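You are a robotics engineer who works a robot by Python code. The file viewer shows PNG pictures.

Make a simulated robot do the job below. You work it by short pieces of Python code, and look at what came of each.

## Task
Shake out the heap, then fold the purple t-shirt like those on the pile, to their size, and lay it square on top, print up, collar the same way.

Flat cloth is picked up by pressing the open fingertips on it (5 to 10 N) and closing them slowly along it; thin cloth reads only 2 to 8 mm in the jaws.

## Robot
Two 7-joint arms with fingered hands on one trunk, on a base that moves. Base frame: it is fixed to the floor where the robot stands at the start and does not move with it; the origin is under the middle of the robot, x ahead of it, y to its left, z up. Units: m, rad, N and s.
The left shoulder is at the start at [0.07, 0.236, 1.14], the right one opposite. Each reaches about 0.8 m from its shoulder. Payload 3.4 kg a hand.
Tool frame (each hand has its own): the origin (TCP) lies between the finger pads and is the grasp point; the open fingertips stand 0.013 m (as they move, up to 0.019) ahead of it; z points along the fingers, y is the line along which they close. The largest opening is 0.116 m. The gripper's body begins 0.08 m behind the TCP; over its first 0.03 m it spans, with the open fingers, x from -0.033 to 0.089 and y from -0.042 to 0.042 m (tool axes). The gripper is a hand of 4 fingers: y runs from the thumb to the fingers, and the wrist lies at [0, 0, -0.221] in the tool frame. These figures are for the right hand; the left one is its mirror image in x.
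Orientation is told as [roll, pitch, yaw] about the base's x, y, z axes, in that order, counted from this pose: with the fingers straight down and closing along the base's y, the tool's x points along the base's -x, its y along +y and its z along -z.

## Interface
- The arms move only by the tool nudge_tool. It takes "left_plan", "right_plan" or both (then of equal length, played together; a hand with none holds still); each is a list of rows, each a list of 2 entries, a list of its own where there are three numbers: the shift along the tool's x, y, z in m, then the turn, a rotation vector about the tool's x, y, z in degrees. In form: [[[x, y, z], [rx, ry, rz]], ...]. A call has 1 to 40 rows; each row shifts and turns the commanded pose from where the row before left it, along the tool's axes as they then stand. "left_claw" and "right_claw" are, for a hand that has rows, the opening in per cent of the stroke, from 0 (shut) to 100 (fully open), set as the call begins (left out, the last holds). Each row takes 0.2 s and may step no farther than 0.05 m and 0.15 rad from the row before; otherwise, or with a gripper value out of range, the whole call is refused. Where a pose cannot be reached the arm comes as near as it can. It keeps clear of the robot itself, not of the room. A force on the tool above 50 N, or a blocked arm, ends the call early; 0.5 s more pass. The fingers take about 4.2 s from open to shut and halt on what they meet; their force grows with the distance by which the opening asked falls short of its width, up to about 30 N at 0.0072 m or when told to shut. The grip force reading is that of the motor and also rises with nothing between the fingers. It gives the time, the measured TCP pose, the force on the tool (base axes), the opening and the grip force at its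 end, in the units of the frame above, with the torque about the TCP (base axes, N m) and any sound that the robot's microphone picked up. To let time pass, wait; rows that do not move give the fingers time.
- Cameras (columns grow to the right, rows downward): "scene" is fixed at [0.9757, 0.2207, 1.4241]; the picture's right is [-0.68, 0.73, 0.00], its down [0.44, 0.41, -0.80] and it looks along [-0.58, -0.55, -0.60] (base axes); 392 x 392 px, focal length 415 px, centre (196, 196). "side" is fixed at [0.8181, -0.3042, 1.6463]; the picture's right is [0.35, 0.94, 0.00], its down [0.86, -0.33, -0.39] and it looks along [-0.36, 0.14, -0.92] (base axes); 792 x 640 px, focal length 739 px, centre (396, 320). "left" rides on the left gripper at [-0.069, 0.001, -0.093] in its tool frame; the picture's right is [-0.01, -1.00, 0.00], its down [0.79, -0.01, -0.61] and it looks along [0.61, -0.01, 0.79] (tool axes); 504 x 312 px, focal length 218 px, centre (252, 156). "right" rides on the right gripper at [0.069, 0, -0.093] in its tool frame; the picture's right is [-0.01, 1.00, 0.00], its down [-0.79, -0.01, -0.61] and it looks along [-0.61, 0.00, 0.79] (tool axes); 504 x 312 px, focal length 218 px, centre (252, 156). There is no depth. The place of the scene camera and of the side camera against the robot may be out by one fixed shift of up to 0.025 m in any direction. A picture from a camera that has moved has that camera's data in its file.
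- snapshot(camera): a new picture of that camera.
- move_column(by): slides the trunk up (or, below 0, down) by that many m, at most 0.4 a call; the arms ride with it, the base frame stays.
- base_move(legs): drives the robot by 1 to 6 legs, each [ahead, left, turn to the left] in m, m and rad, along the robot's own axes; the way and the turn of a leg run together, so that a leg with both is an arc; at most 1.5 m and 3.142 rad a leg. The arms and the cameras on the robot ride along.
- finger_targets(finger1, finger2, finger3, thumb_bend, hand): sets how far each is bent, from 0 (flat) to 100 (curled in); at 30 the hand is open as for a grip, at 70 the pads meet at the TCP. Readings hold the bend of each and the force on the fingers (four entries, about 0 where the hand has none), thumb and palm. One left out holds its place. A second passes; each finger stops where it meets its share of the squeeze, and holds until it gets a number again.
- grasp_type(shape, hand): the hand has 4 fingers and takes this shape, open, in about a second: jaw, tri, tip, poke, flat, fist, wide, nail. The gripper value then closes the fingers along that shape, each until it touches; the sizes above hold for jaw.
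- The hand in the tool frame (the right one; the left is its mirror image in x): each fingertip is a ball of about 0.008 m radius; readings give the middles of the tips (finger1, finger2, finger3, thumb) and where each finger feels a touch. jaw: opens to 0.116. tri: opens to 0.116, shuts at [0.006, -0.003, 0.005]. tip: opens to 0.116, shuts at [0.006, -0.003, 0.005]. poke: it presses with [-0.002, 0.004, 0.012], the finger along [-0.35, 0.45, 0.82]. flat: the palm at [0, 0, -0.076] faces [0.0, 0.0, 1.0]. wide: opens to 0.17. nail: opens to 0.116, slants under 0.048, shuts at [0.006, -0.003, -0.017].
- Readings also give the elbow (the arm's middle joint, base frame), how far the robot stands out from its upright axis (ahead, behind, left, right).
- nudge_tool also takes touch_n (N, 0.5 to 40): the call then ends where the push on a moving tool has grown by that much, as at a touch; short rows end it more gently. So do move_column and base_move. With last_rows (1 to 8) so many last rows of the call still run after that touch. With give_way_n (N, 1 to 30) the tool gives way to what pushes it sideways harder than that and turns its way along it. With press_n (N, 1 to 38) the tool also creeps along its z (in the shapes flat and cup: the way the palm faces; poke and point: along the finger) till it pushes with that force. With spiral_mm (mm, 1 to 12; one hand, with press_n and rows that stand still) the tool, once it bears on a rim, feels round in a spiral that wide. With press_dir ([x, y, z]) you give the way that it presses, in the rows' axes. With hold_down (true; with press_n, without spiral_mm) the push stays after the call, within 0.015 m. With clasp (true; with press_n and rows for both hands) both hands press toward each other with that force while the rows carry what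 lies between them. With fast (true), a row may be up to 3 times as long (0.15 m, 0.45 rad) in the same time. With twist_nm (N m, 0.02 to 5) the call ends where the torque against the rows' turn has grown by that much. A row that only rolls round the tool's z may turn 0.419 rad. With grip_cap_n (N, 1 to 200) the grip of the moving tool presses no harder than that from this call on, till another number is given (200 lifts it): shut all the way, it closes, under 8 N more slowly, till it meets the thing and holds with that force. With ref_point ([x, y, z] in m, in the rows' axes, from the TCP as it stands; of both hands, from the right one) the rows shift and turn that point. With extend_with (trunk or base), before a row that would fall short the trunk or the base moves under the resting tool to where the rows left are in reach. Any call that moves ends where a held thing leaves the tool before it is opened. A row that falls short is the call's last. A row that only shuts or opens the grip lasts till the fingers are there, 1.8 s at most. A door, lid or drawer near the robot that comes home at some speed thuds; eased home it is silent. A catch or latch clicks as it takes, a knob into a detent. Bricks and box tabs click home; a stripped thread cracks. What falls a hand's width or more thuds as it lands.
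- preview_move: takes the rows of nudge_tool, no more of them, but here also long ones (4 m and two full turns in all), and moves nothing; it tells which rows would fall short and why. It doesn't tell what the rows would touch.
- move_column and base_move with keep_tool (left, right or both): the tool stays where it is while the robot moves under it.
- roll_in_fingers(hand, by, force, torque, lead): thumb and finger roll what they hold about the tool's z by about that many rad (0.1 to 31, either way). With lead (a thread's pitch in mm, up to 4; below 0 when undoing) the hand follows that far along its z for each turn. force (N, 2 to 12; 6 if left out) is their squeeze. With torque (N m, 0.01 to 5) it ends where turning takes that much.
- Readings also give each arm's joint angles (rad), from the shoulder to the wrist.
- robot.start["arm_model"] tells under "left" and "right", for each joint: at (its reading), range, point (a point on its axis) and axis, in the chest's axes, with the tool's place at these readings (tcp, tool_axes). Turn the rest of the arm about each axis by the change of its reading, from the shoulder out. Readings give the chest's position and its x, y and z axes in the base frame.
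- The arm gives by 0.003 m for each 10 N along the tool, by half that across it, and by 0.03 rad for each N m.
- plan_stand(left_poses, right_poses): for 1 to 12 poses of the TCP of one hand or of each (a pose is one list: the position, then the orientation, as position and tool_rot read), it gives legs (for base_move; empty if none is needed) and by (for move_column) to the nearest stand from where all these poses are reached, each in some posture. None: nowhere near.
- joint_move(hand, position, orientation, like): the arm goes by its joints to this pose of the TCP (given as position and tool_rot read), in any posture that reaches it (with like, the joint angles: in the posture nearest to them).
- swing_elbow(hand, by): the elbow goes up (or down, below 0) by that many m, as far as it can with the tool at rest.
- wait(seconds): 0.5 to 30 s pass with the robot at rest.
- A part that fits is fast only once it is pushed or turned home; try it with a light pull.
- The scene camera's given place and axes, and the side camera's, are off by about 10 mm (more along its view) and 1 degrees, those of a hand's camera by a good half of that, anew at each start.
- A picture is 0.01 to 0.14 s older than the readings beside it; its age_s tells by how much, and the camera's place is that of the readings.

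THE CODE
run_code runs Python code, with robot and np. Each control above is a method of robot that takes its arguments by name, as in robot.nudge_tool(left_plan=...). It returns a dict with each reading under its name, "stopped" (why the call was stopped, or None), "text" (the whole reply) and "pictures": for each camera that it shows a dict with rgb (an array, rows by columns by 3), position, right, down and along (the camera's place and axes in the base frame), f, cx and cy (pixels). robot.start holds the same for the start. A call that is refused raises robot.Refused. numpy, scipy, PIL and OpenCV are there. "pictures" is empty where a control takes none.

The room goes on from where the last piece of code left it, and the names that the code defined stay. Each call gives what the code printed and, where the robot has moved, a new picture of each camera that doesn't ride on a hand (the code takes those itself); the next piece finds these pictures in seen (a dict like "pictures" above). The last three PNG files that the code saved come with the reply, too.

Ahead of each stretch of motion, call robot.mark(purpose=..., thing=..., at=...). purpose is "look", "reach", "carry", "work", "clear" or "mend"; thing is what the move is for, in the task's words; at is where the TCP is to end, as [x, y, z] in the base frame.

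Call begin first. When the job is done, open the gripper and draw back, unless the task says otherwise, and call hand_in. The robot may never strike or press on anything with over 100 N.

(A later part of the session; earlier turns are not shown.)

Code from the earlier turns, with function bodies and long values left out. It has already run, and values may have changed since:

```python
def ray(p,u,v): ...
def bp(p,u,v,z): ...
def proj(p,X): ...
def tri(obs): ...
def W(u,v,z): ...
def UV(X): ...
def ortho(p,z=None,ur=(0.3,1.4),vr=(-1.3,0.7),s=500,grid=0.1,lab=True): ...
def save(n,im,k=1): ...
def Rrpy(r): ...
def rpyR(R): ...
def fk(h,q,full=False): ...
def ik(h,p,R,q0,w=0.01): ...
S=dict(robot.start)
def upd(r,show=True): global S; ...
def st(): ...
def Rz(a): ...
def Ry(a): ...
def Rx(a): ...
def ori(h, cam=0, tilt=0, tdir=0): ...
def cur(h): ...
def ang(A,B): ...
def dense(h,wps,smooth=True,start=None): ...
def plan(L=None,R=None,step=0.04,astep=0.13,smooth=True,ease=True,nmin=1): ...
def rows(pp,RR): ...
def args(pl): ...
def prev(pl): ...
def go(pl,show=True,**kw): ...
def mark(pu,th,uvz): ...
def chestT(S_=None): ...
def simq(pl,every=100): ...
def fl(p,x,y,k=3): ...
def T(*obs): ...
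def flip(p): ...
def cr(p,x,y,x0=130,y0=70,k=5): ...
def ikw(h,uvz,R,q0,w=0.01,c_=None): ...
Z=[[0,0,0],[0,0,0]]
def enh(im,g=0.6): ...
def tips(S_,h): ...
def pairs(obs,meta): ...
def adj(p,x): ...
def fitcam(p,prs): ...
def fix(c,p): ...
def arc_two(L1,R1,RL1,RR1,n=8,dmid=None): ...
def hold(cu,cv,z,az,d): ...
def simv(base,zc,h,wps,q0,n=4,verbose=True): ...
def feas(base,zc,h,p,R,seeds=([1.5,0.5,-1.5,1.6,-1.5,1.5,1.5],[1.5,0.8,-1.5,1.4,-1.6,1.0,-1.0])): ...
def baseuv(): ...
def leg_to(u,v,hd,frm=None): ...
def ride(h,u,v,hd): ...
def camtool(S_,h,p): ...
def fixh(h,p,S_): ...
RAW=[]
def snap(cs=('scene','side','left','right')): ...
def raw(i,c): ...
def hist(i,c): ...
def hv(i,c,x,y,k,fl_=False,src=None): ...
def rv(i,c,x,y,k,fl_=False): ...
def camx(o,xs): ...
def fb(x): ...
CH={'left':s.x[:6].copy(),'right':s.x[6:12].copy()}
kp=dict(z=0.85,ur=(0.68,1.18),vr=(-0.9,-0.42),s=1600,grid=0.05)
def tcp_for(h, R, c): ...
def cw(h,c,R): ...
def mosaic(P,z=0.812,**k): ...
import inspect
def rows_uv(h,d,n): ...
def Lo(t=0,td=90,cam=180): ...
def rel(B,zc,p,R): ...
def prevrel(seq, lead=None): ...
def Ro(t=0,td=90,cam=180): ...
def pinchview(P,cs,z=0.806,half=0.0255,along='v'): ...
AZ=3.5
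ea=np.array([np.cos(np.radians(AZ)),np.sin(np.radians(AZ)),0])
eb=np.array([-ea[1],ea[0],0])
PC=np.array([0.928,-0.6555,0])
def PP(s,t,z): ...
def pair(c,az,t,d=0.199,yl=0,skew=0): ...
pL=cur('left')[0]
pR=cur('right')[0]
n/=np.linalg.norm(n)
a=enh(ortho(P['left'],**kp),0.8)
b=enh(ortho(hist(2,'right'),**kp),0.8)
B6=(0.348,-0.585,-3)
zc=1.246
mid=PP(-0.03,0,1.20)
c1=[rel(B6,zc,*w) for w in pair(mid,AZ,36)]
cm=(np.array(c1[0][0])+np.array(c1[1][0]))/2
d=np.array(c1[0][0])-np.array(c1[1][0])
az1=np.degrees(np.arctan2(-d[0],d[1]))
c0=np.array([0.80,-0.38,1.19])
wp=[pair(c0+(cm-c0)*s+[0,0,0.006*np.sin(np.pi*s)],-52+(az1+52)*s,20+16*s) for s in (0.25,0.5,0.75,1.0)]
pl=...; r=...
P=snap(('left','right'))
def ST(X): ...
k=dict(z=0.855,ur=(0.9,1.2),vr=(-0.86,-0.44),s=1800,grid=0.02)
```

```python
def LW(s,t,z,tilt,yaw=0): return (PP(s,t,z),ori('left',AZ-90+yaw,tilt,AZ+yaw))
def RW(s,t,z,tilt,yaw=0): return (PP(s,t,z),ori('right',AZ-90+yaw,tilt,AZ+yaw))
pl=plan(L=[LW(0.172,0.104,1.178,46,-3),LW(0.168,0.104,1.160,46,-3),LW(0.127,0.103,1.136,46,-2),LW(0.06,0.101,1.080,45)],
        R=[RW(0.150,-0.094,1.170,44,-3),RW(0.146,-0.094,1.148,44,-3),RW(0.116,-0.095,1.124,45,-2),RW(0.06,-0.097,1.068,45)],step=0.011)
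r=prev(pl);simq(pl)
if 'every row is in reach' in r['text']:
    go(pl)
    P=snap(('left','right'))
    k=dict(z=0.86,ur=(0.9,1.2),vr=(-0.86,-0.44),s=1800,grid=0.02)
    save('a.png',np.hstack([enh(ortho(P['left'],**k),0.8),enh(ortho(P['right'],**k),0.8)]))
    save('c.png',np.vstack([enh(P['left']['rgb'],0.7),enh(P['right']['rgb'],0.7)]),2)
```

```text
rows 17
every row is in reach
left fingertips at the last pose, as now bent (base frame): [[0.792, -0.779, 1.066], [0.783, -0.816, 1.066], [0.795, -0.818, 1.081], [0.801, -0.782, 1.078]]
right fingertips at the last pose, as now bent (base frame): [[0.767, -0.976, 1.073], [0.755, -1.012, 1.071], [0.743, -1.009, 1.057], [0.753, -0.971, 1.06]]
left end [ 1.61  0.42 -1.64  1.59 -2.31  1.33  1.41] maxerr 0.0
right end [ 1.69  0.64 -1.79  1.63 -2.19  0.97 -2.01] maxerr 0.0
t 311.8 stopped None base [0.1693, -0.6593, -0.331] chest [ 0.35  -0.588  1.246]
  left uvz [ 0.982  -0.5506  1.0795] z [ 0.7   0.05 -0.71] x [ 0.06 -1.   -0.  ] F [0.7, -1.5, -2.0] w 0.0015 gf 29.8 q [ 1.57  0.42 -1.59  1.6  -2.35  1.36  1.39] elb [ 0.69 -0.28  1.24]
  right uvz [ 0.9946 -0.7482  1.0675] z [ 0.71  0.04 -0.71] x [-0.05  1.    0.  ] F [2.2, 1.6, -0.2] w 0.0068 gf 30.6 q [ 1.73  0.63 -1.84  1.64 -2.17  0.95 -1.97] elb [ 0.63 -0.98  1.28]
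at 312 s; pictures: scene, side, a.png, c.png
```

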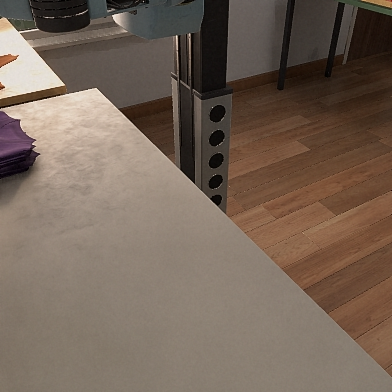

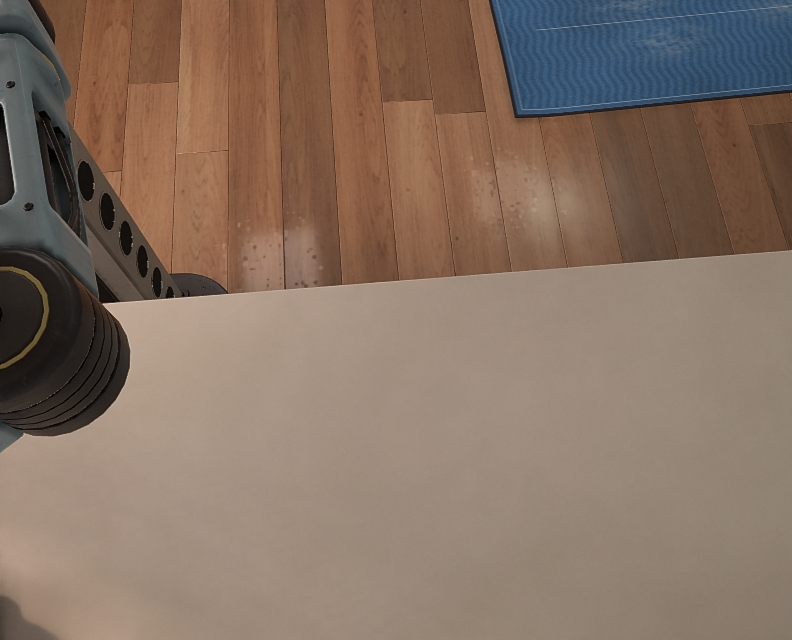

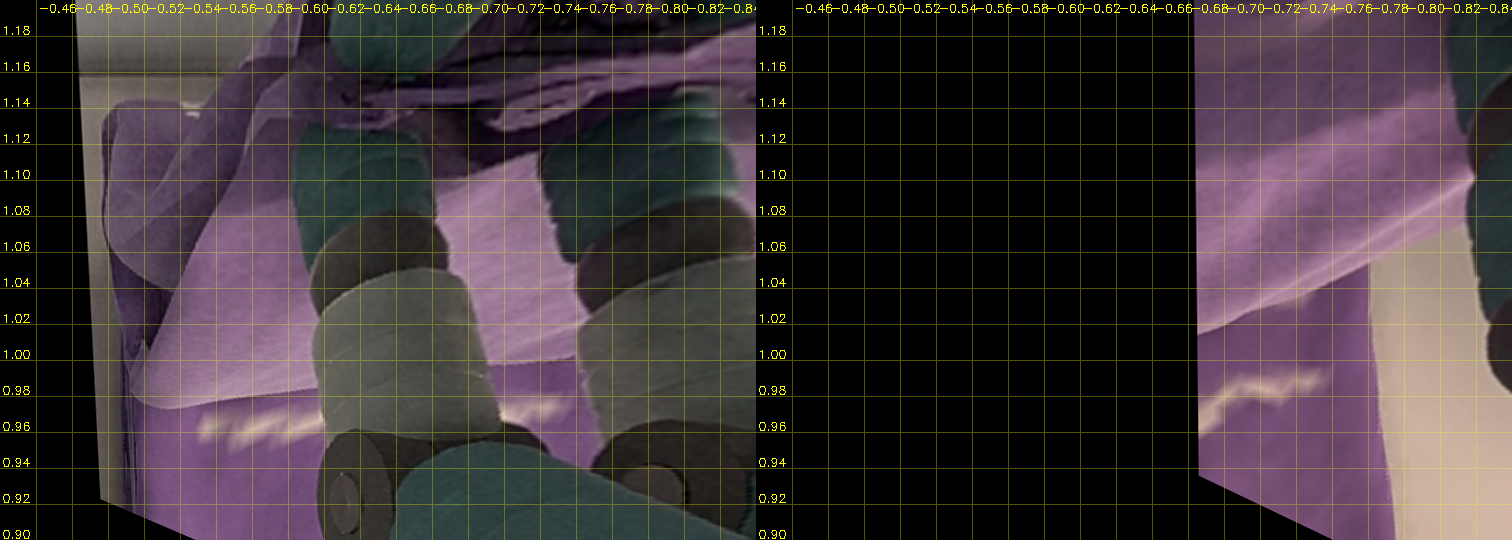

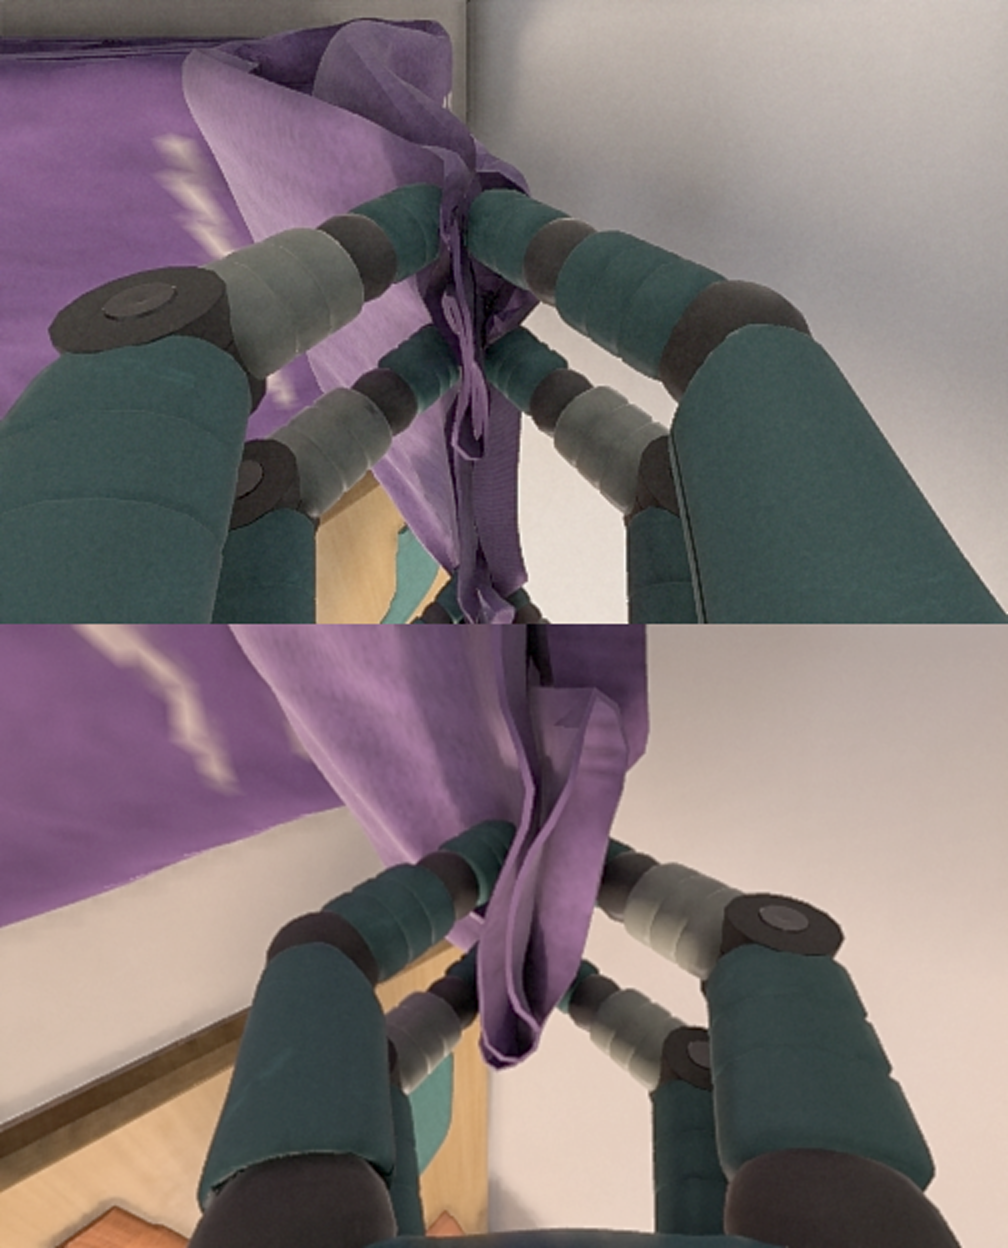

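```python
mark('mend','purple t-shirt',PP(0.172,0,1.175))
pl=plan(L=[LW(0.127,0.102,1.138,46,-3),LW(0.175,0.102,1.176,47,-6),LW(0.193,0.101,1.181,48,-8)],
        R=[RW(0.116,-0.096,1.127,45,-3),RW(0.148,-0.095,1.163,44,-6),RW(0.154,-0.094,1.169,44,-8)],step=0.016)
r=prev(pl);simq(pl)
if 'every row is in reach' in r['text']:
    go(pl)
    P=snap(('left','right'))
    k=dict(z=0.87,ur=(0.9,1.2),vr=(-0.86,-0.44),s=1800,grid=0.02)
    save('a.png',np.hstack([enh(ortho(P['left'],**k),0.8),enh(ortho(P['right'],**k),0.8)]))
    save('b.png',np.vstack([enh(P['left']['rgb'][0:130,0:260],0.8),enh(P['right']['rgb'][0:130,0:260],0.8)]),4)
```

```text
rows 11
every row is in reach
left fingertips at the last pose, as now bent (base frame): [[0.924, -0.807, 1.168], [0.91, -0.843, 1.168], [0.921, -0.847, 1.183], [0.932, -0.811, 1.181]]
right fingertips at the last pose, as now bent (base frame): [[0.86, -0.995, 1.174], [0.843, -1.029, 1.172], [0.832, -1.025, 1.159], [0.847, -0.988, 1.162]]
left end [ 1.65  0.14 -1.39  0.79 -2.17  1.09  0.7 ] maxerr 0.0
right end [ 1.75  0.24 -1.62  0.9  -1.95  1.1  -2.35] maxerr 0.0
t 315.3 stopped None base [0.1693, -0.6593, -0.331] chest [ 0.351 -0.588  1.247]
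  left uvz [ 1.114  -0.5433  1.1811] z [ 0.74 -0.06 -0.67] x [-0.08 -1.    0.  ] F [0.2, -0.6, -2.5] w 0.0015 gf 30.2 q [ 1.68  0.17 -1.46  0.83 -2.11  1.08  0.75] elb [ 0.7  -0.35  1.28]
  right uvz [ 1.0877 -0.7385  1.1687] z [ 0.7  -0.05 -0.72] x [ 0.07  1.   -0.  ] F [1.2, 1.3, -0.9] w 0.0068 gf 29.9 q [ 1.81  0.25 -1.73  0.94 -1.87  1.05 -2.32] elb [ 0.67 -0.88  1.31]
at 315 s; pictures: scene, side, a.png, b.png
```

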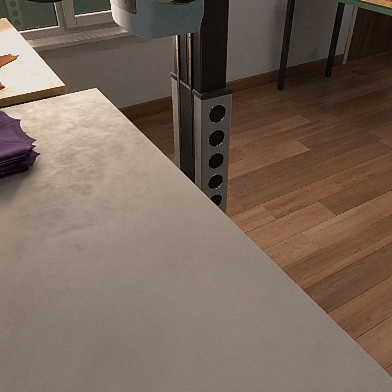

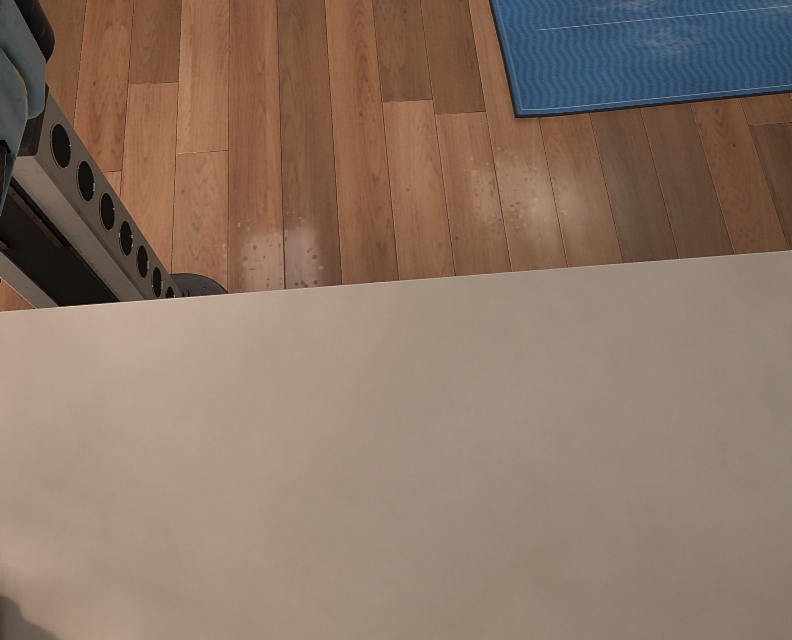

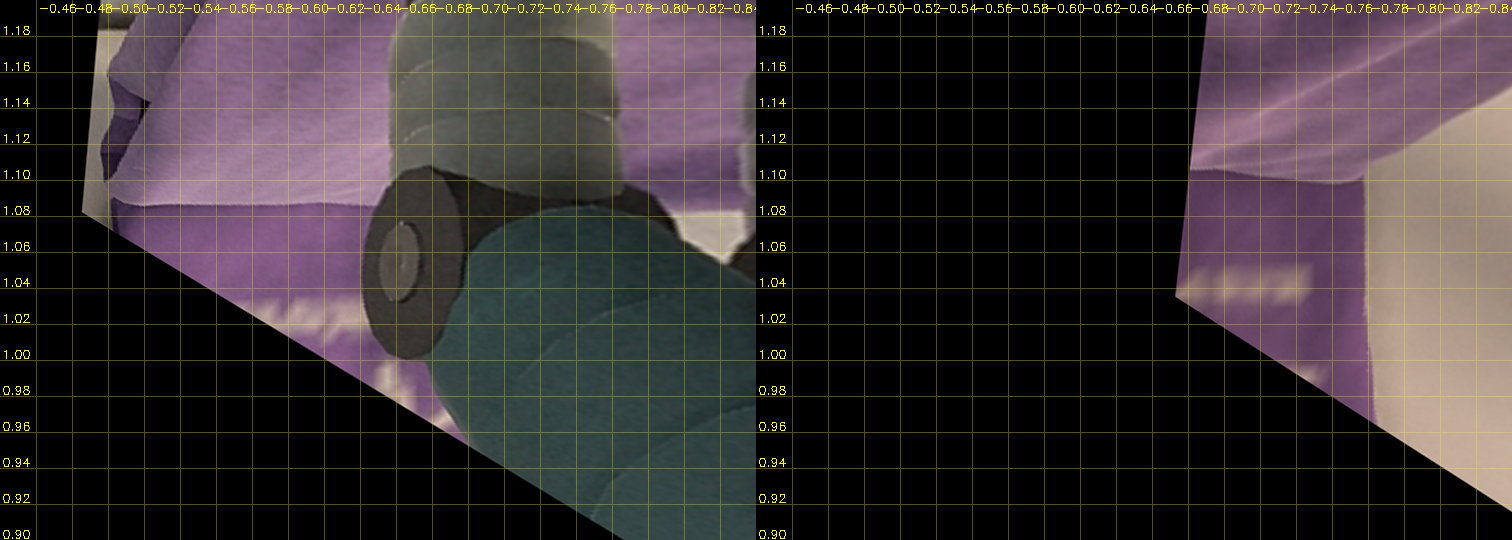

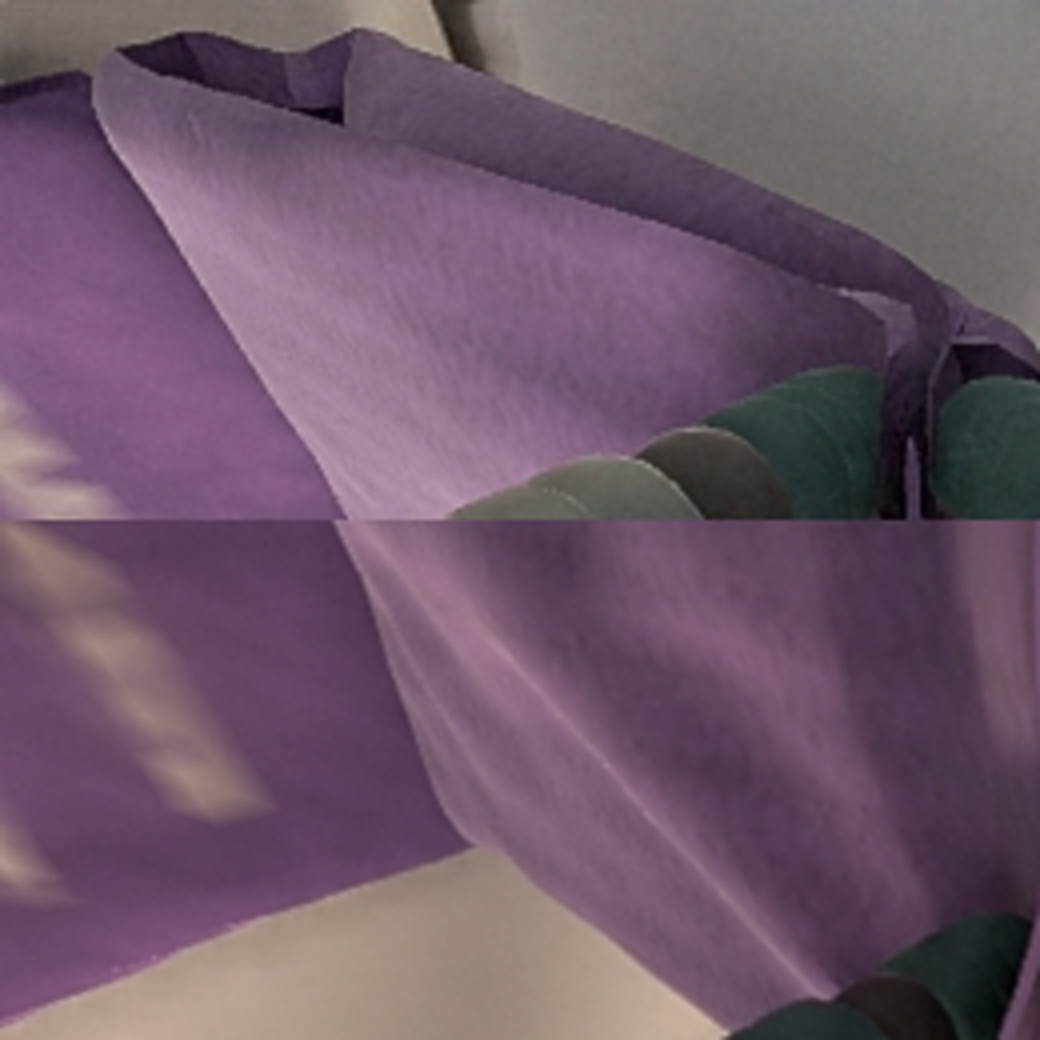

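```python
mark('carry','purple t-shirt',PP(-0.125,0,0.885))
pl=plan(L=[LW(0.176,0.101,1.162,47,-7),LW(0.117,0.100,1.132,46,-3),LW(0.05,0.099,1.078,45),LW(-0.025,0.098,1.005,43)],
        R=[RW(0.148,-0.095,1.150,44,-7),RW(0.106,-0.098,1.120,45,-3),RW(0.05,-0.099,1.068,45),RW(-0.02,-0.100,0.998,43)],step=0.014)
r=prev(pl);simq(pl)
if 'every row is in reach' in r['text']:
    go(pl)
    P=snap()
    k=dict(z=0.868,ur=(0.8,1.2),vr=(-0.86,-0.44),s=1800,grid=0.02)
    save('a.png',np.hstack([enh(ortho(P['left'],**k),0.8),enh(ortho(P['right'],**k),0.8)]))
    save('c.png',np.vstack([enh(P['left']['rgb'],0.7),enh(P['right']['rgb'],0.7)]),2)
```

```text
rows 21
every row is in reach
left fingertips at the last pose, as now bent (base frame): [[0.708, -0.762, 0.992], [0.699, -0.799, 0.992], [0.712, -0.802, 1.006], [0.718, -0.766, 1.004]]
right fingertips at the last pose, as now bent (base frame): [[0.686, -0.962, 1.003], [0.675, -0.998, 1.001], [0.662, -0.995, 0.988], [0.672, -0.958, 0.991]]
left end [ 1.45  0.46 -1.69  1.87 -2.48  1.45  1.64] maxerr 0.0
right end [ 1.59  0.8  -1.86  1.94 -2.43  1.02 -1.78] maxerr 0.0
t 320.5 stopped None base [0.1693, -0.6593, -0.331] chest [ 0.35  -0.588  1.246]
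  left uvz [ 0.8963 -0.5576  1.0045] z [ 0.68  0.04 -0.73] x [ 0.06 -1.   -0.  ] F [0.5, -1.7, -1.4] w 0.0015 gf 29.9 q [ 1.46  0.48 -1.7   1.89 -2.48  1.45  1.64] elb [ 0.69 -0.27  1.21]
  right uvz [ 0.9128 -0.7567  0.9983] z [ 0.68  0.03 -0.73] x [-0.05  1.   -0.  ] F [1.5, 1.4, 0.0] w 0.0068 gf 29.7 q [ 1.66  0.78 -1.93  1.96 -2.42  1.01 -1.73] elb [ 0.61 -1.01  1.25]
at 321 s; pictures: scene, side, a.png, c.png
```

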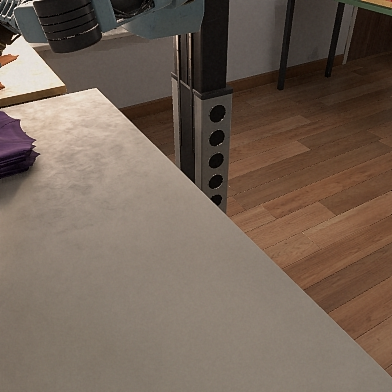

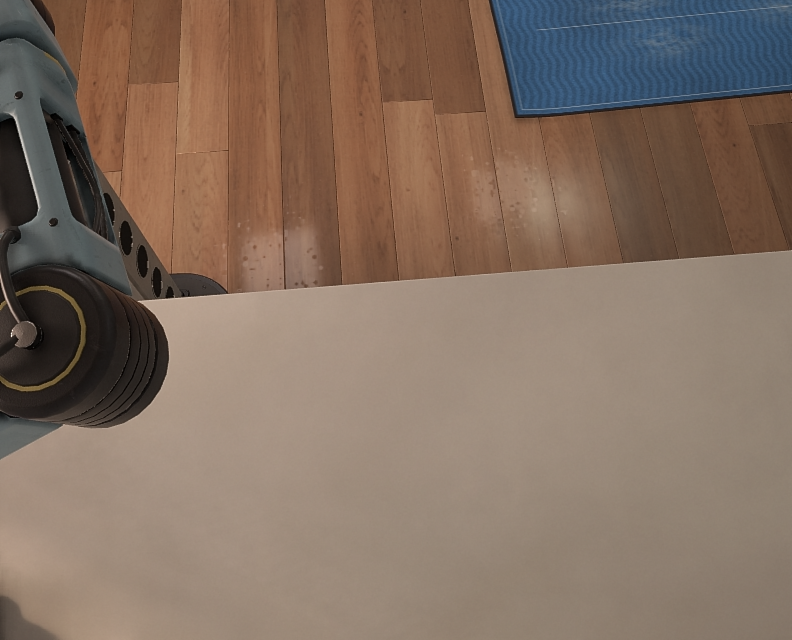

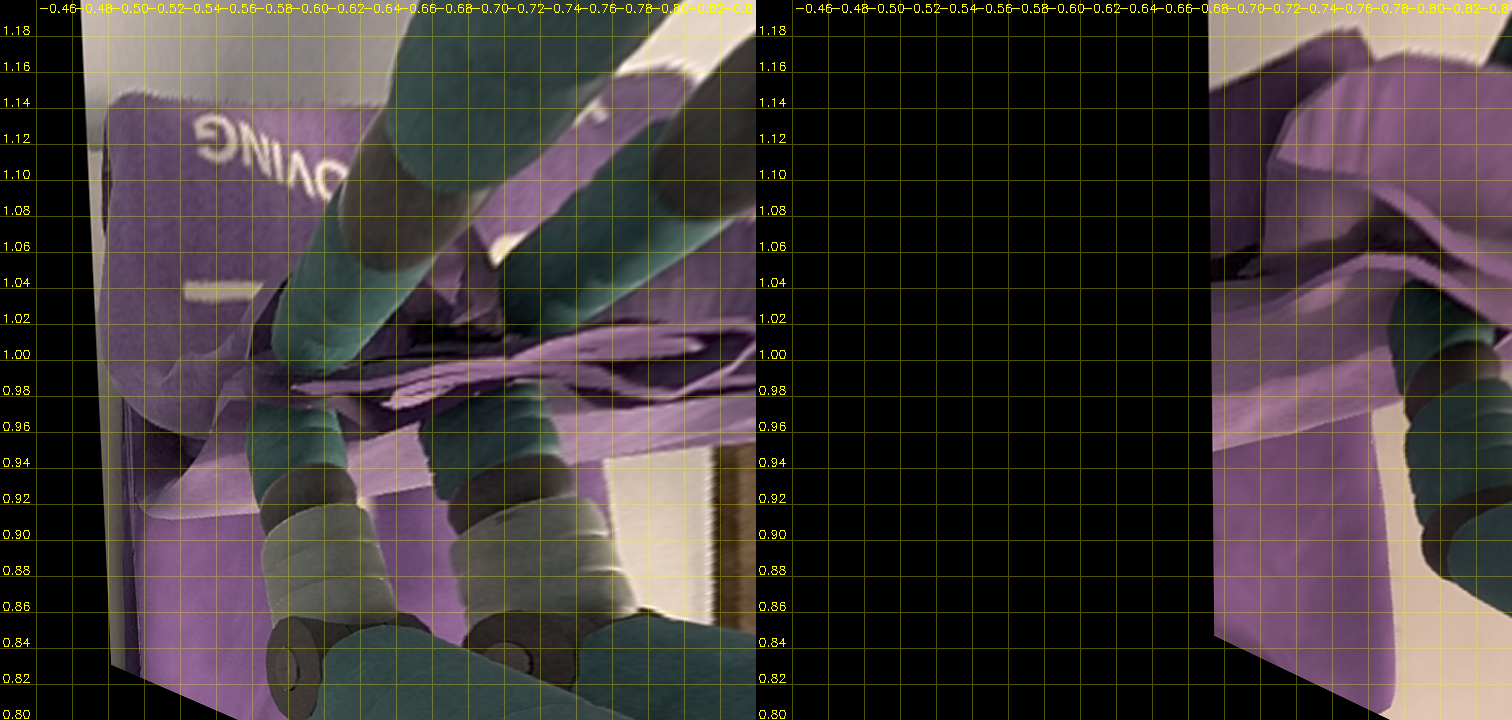

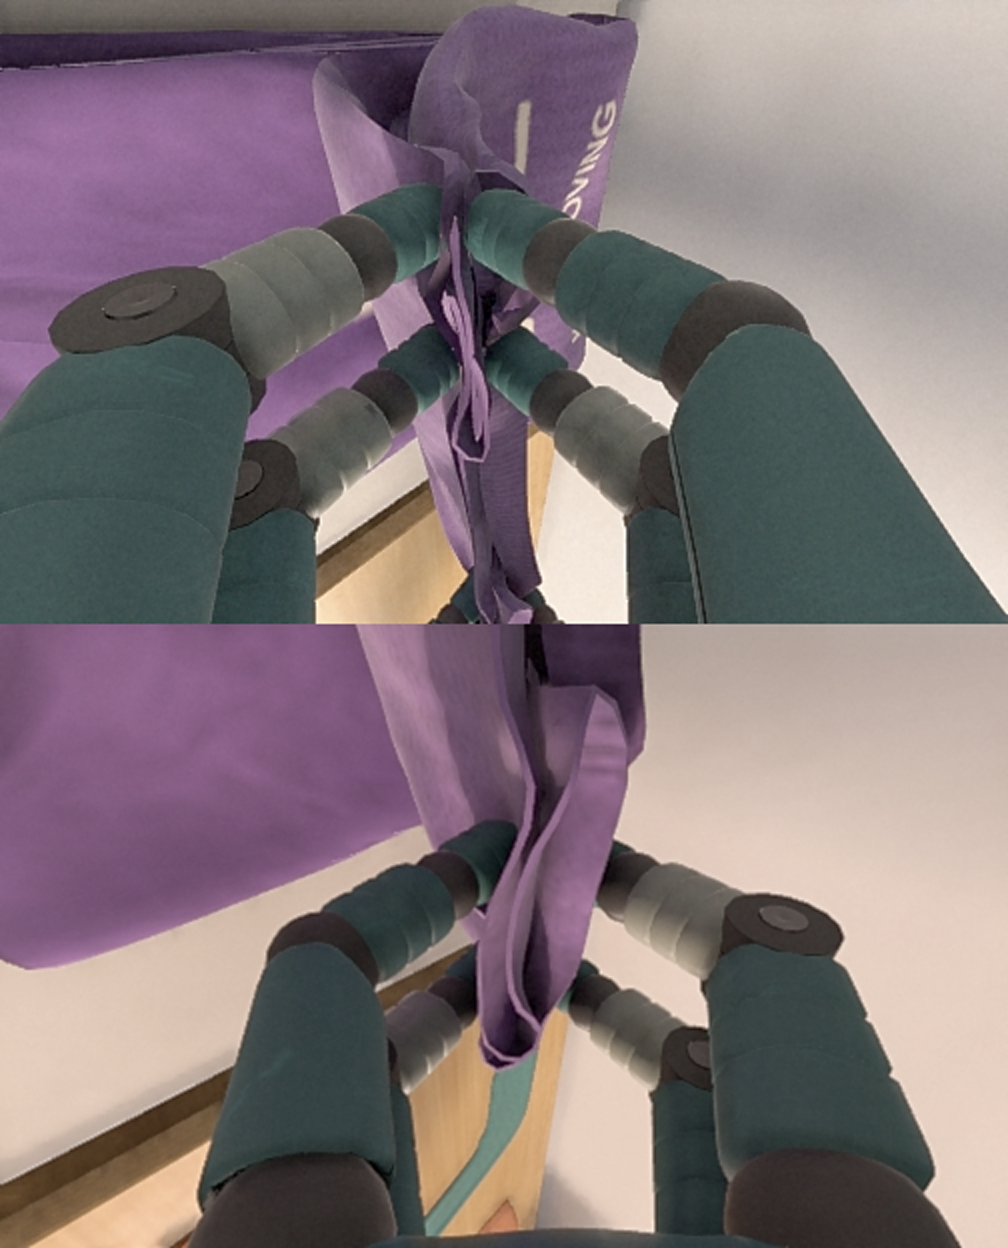

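```python
pl=plan(L=[LW(-0.088,0.0975,0.938,39),LW(-0.126,0.0975,0.888,35)],
        R=[RW(-0.081,-0.100,0.935,39),RW(-0.118,-0.100,0.888,35)],step=0.014)
r=prev(pl);simq(pl)
if 'every row is in reach' in r['text']:
    go(pl)
    P=snap();Plast=P
    k=dict(z=0.875,ur=(0.7,1.2),vr=(-0.86,-0.44),s=1800,grid=0.02)
    save('a.png',np.hstack([enh(ortho(P['left'],**k),0.8),enh(ortho(P['right'],**k),0.8)]))
    save('c.png',np.vstack([enh(P['left']['rgb'],0.7),enh(P['right']['rgb'],0.7)]),2)
    save('b.png',enh(P['scene']['rgb'][60:200,0:110],0.7),7)
```

```text
rows 12
every row is in reach
left fingertips at the last pose, as now bent (base frame): [[0.608, -0.743, 0.876], [0.599, -0.78, 0.877], [0.614, -0.783, 0.888], [0.619, -0.746, 0.887]]
right fingertips at the last pose, as now bent (base frame): [[0.593, -0.941, 0.891], [0.58, -0.977, 0.889], [0.567, -0.974, 0.878], [0.577, -0.936, 0.881]]
left end [ 1.22  0.43 -1.83  1.96 -2.63  1.48  1.84] maxerr 0.0
right end [ 1.42  0.85 -2.02  2.09 -2.64  1.03 -1.58] maxerr 0.0
t 325.8 stopped None base [0.1693, -0.6593, -0.331] chest [ 0.349 -0.588  1.245]
  left uvz [ 0.7972 -0.5665  0.8885] z [ 0.58  0.03 -0.82] x [ 0.06 -1.    0.  ] F [1.5, -1.3, 0.0] w 0.0015 gf 29.8 q [ 1.25  0.43 -1.85  1.97 -2.62  1.47  1.87] elb [ 0.68 -0.28  1.16]
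  right uvz [ 0.8167 -0.7624  0.888 ] z [ 0.57  0.04 -0.82] x [-0.07  1.    0.  ] F [2.2, 0.8, 0.1] w 0.0068 gf 29.6 q [ 1.45  0.85 -2.05  2.1  -2.65  1.03 -1.57] elb [ 0.59 -1.02  1.21]
at 326 s; pictures: scene, side, a.png, c.png, b.png
```

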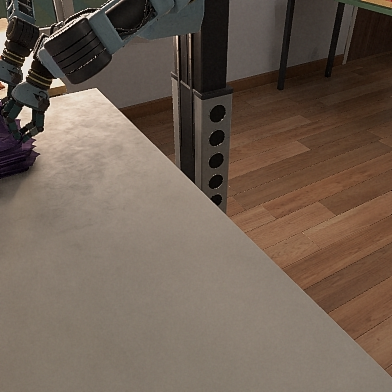

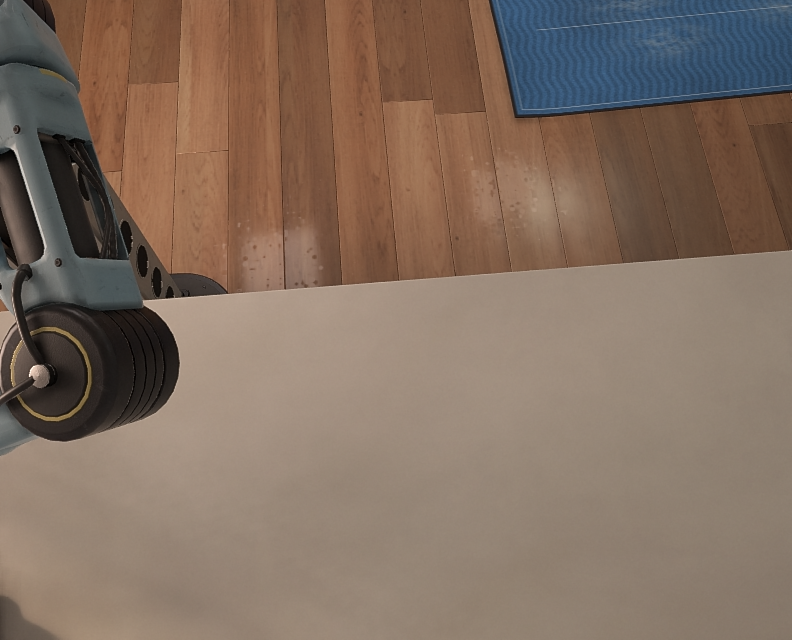

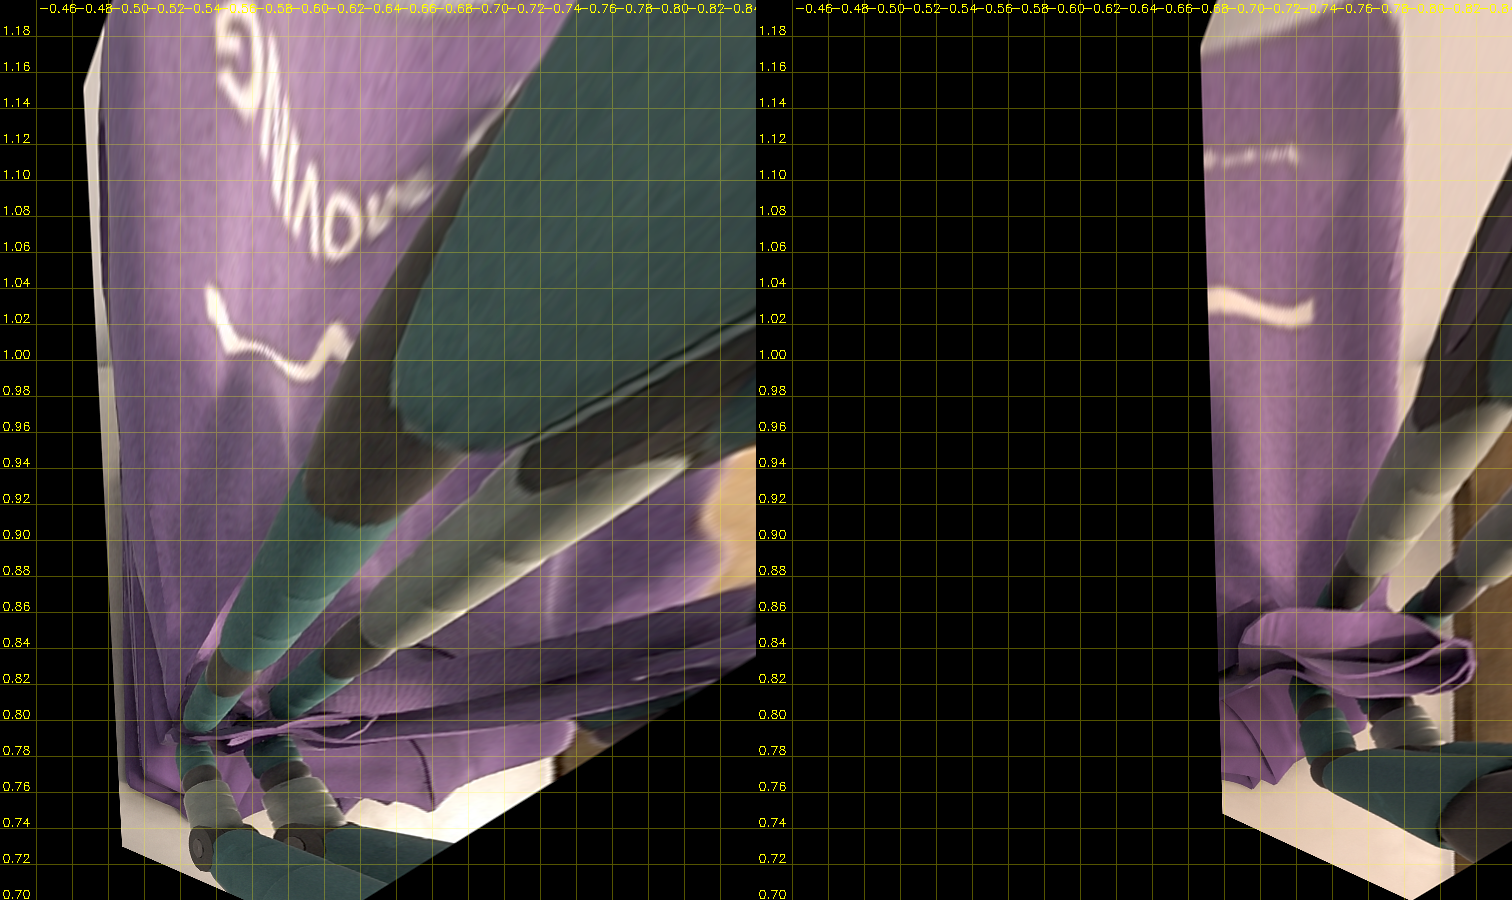

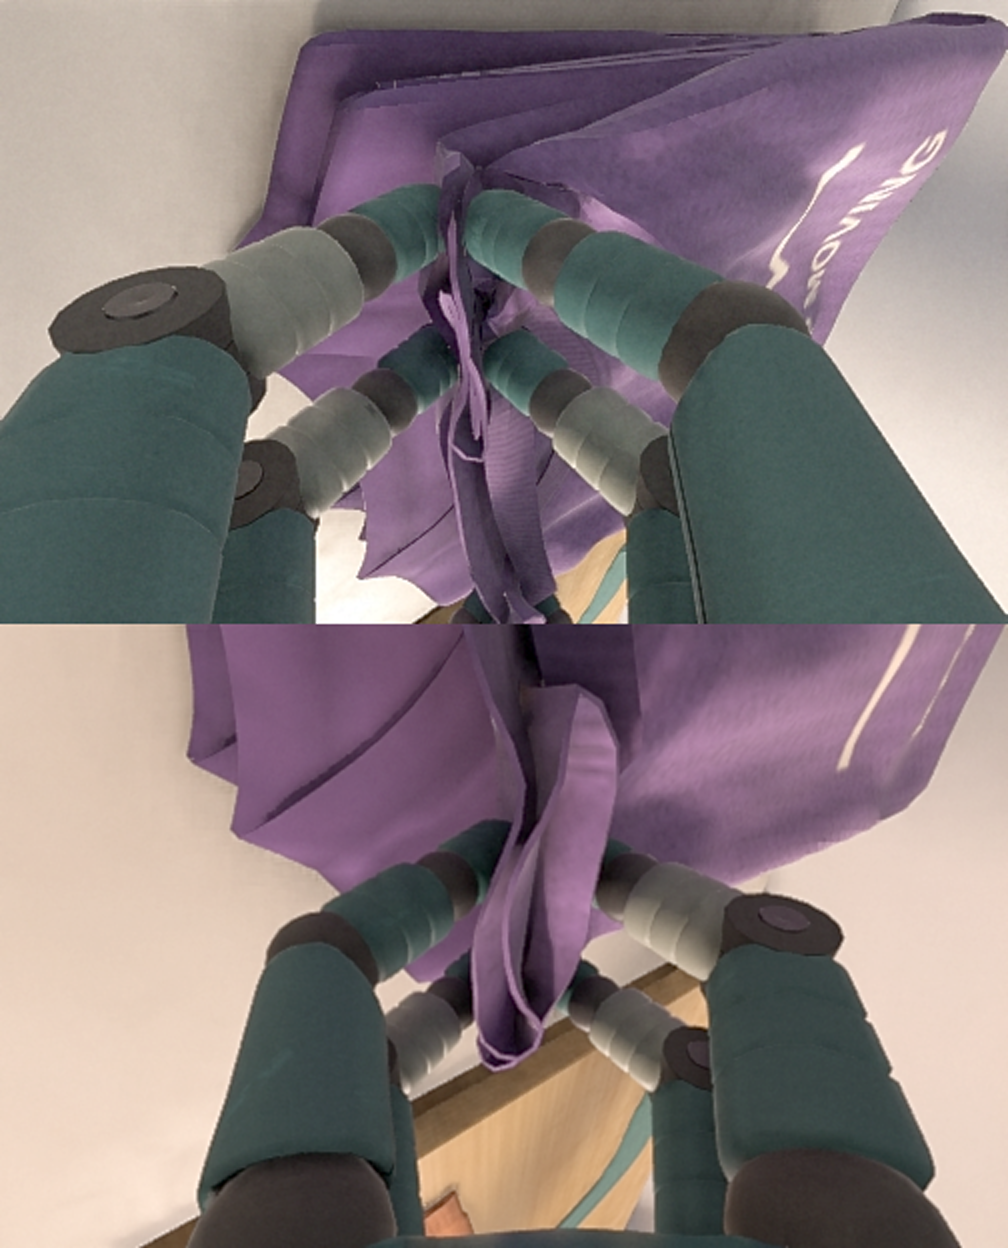

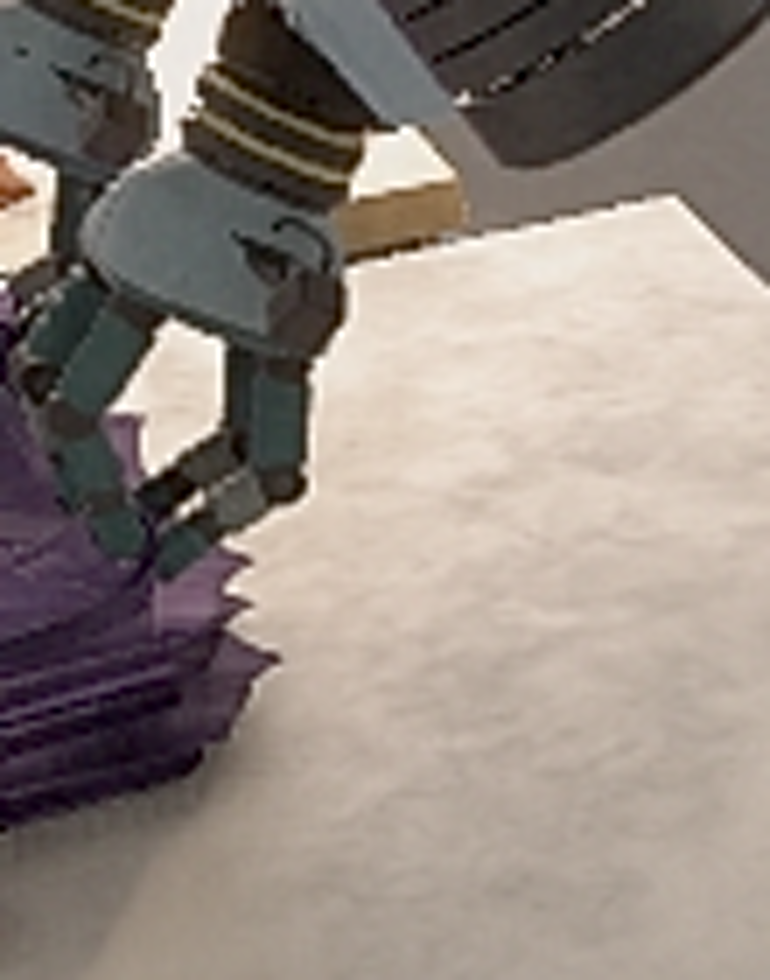

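```python
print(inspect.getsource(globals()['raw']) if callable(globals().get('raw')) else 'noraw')
def rawc(i,c):
    S_,r=RAW[i];return fixh(c,r[c],S_) if c in CH else fix(c,r[c])
A=rawc(-2,'left');Bp=rawc(-1,'left')
print(np.round(UV(A['position']),3),np.round(UV(Bp['position']),3))
for n,a_,b_ in (('line end',(261.5,51.5),(430,73.5)),('G',(301.5,56),(466,71.5)),('corner',(317.5,12),(502,12)),('V',(291,93),(419,112))):
    X,e=tri([(A,*a_),(Bp,*b_)]);print(n,ST(X),e)
print('pile print: line left end',ST(W(0.972,-0.553,0.85)),'text left',ST(W(1.03,-0.56,0.85)))
for n,(x,y) in (('pile R neck',(116,104)),):
    print(n,ST(bp(P['right'],x,y,0.845)))
X,e=tri([(P['right'],116,104),(P['left'],179,288)]);print(ST(X),e)
save('a.png',np.vstack([enh(A['rgb'][0:190,180:380],0.7),enh(Bp['rgb'][0:190,304:504],0.7)]),4)
```

```text
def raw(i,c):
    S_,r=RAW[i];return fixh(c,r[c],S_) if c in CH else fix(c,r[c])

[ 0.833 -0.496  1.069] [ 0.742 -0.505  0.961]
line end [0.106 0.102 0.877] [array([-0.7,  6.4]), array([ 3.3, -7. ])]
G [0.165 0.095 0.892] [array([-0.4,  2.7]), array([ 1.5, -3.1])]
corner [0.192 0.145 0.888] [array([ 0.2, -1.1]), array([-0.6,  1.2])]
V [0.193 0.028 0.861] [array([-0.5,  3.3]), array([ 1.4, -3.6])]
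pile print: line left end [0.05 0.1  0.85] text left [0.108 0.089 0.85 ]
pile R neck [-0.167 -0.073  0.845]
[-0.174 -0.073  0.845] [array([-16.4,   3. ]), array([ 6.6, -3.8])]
at 326 s; pictures: a.png
```

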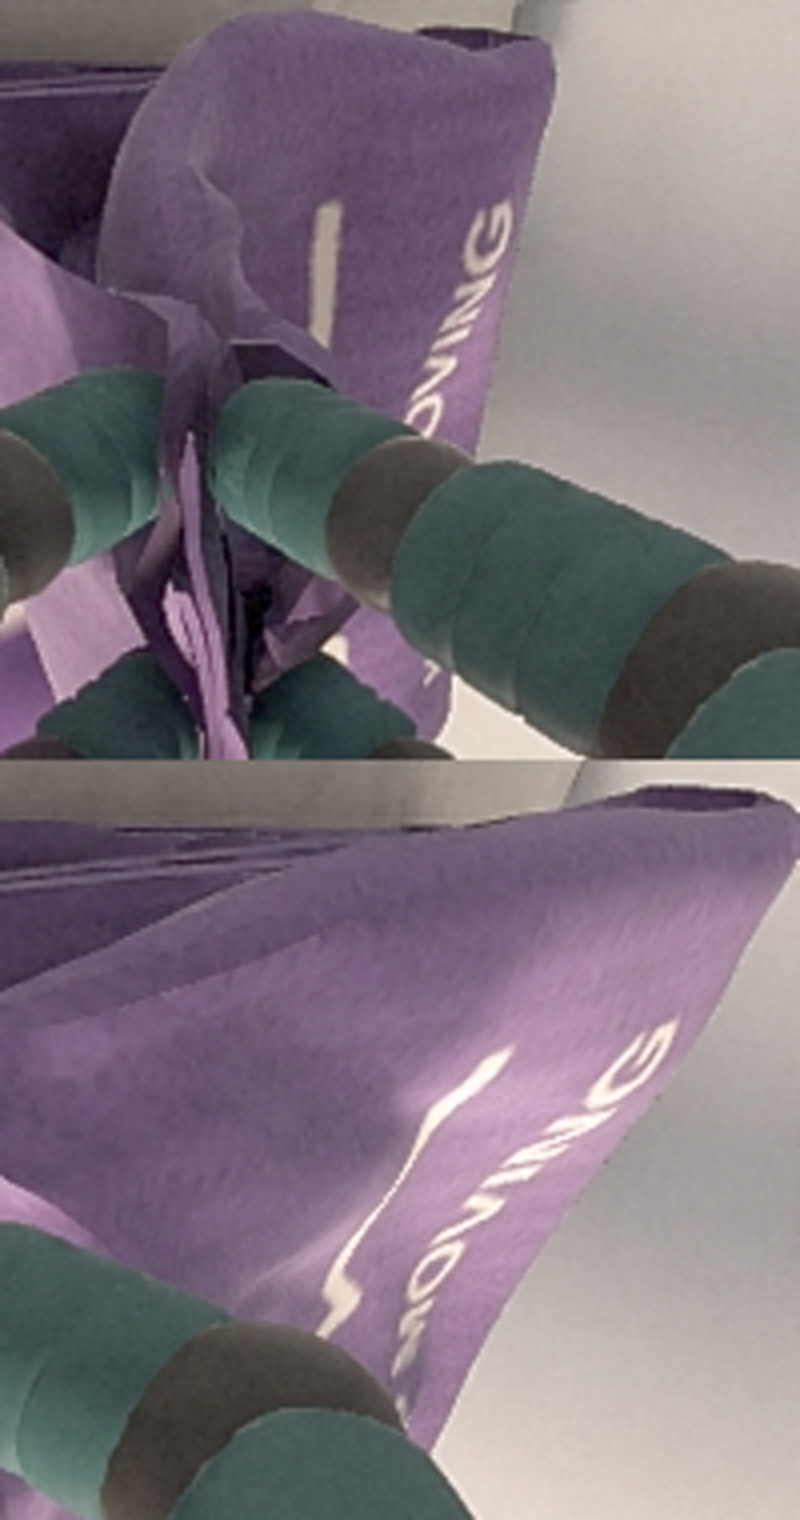

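```python
pl=plan(L=[LW(-0.131,0.098,0.878,35)],R=[RW(-0.124,-0.100,0.878,35)],step=0.006)
r=prev(pl)
if 'every row is in reach' in r['text']:
    go(pl,False)
    mark('clear','purple t-shirt',PP(-0.17,0,1.0))
    upd(robot.nudge_tool(left_plan=[Z]*6,right_plan=[Z]*6,left_claw=20,right_claw=20))
    P=snap(('left','right'))
    save('b.png',np.vstack([enh(P['left']['rgb'],0.7),enh(P['right']['rgb'],0.7)]),2)
    pl=plan(L=[LW(-0.155,0.098,0.880,24),LW(-0.185,0.098,0.884,16),LW(-0.198,0.098,0.91,16),LW(-0.185,0.10,0.96,24)],
            R=[RW(-0.148,-0.100,0.880,24),RW(-0.178,-0.100,0.884,16),RW(-0.191,-0.100,0.91,16),RW(-0.178,-0.095,0.96,24)],step=0.014,astep=0.08)
    r=prev(pl);simq(pl)
    if 'every row is in reach' in r['text']:
        go(pl)
        P=snap()
        k=dict(z=0.875,ur=(0.7,1.2),vr=(-0.86,-0.44),s=1800,grid=0.02)
        save('c.png',np.vstack([enh(P['left']['rgb'],0.7),enh(P['right']['rgb'],0.7)]),2)
        save('a.png',enh(P['scene']['rgb'][60:200,0:110],0.7),7)
```

```text
rows 3
every row is in reach
left fingertips at the last pose, as now bent (base frame): [[0.602, -0.74, 0.865], [0.594, -0.777, 0.866], [0.608, -0.781, 0.878], [0.614, -0.744, 0.876]]
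right fingertips at the last pose, as now bent (base frame): [[0.585, -0.94, 0.881], [0.574, -0.976, 0.879], [0.56, -0.973, 0.868], [0.571, -0.934, 0.871]]
t 331.0 stopped None base [0.1693, -0.6593, -0.331] chest [ 0.349 -0.588  1.245]
  left uvz [ 0.7929 -0.5654  0.8804] z [ 0.58  0.03 -0.82] x [ 0.06 -1.    0.  ] F [0.2, -0.6, -0.8] w 0.0127 gf 0.7 q [ 1.23  0.42 -1.86  1.96 -2.64  1.47  1.88] elb [ 0.68 -0.28  1.15]
  right uvz [ 0.8113 -0.7628  0.8792] z [ 0.57  0.03 -0.82] x [-0.06  1.   -0.  ] F [0.9, 0.9, 1.2] w 0.0136 gf 0.5 q [ 1.44  0.83 -2.07  2.09 -2.67  1.03 -1.53] elb [ 0.59 -1.02  1.21]
rows 11
every row is in reach
left fingertips at the last pose, as now bent (base frame): [[0.549, -0.727, 0.949], [0.54, -0.764, 0.949], [0.564, -0.769, 0.96], [0.571, -0.732, 0.959]]
right fingertips at the last pose, as now bent (base frame): [[0.536, -0.924, 0.96], [0.529, -0.961, 0.961], [0.504, -0.955, 0.95], [0.511, -0.919, 0.948]]
left end [ 1.38  0.46 -1.7   2.18 -2.24  1.61  1.86] maxerr 0.0
right end [ 1.66  0.95 -1.97  2.33 -2.2   1.2  -1.72] maxerr 0.0
t 334.1 stopped None base [0.1693, -0.6593, -0.331] chest [ 0.349 -0.588  1.246]
  left uvz [ 0.7367 -0.5675  0.9572] z [ 0.4   0.03 -0.92] x [ 0.06 -1.   -0.  ] F [0.3, 0.2, -1.2] w 0.0239 gf 0.1 q [ 1.34  0.47 -1.67  2.18 -2.26  1.64  1.84] elb [ 0.68 -0.27  1.18]
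  right uvz [ 0.7557 -0.7617  0.9585] z [ 0.4   0.03 -0.92] x [-0.06  1.    0.  ] F [0.7, 0.6, 0.0] w 0.0223 gf 0.1 q [ 1.67  0.95 -1.99  2.34 -2.2   1.2  -1.72] elb [ 0.57 -1.04  1.25]
at 334 s; pictures: scene, side, b.png, c.png, a.png
```

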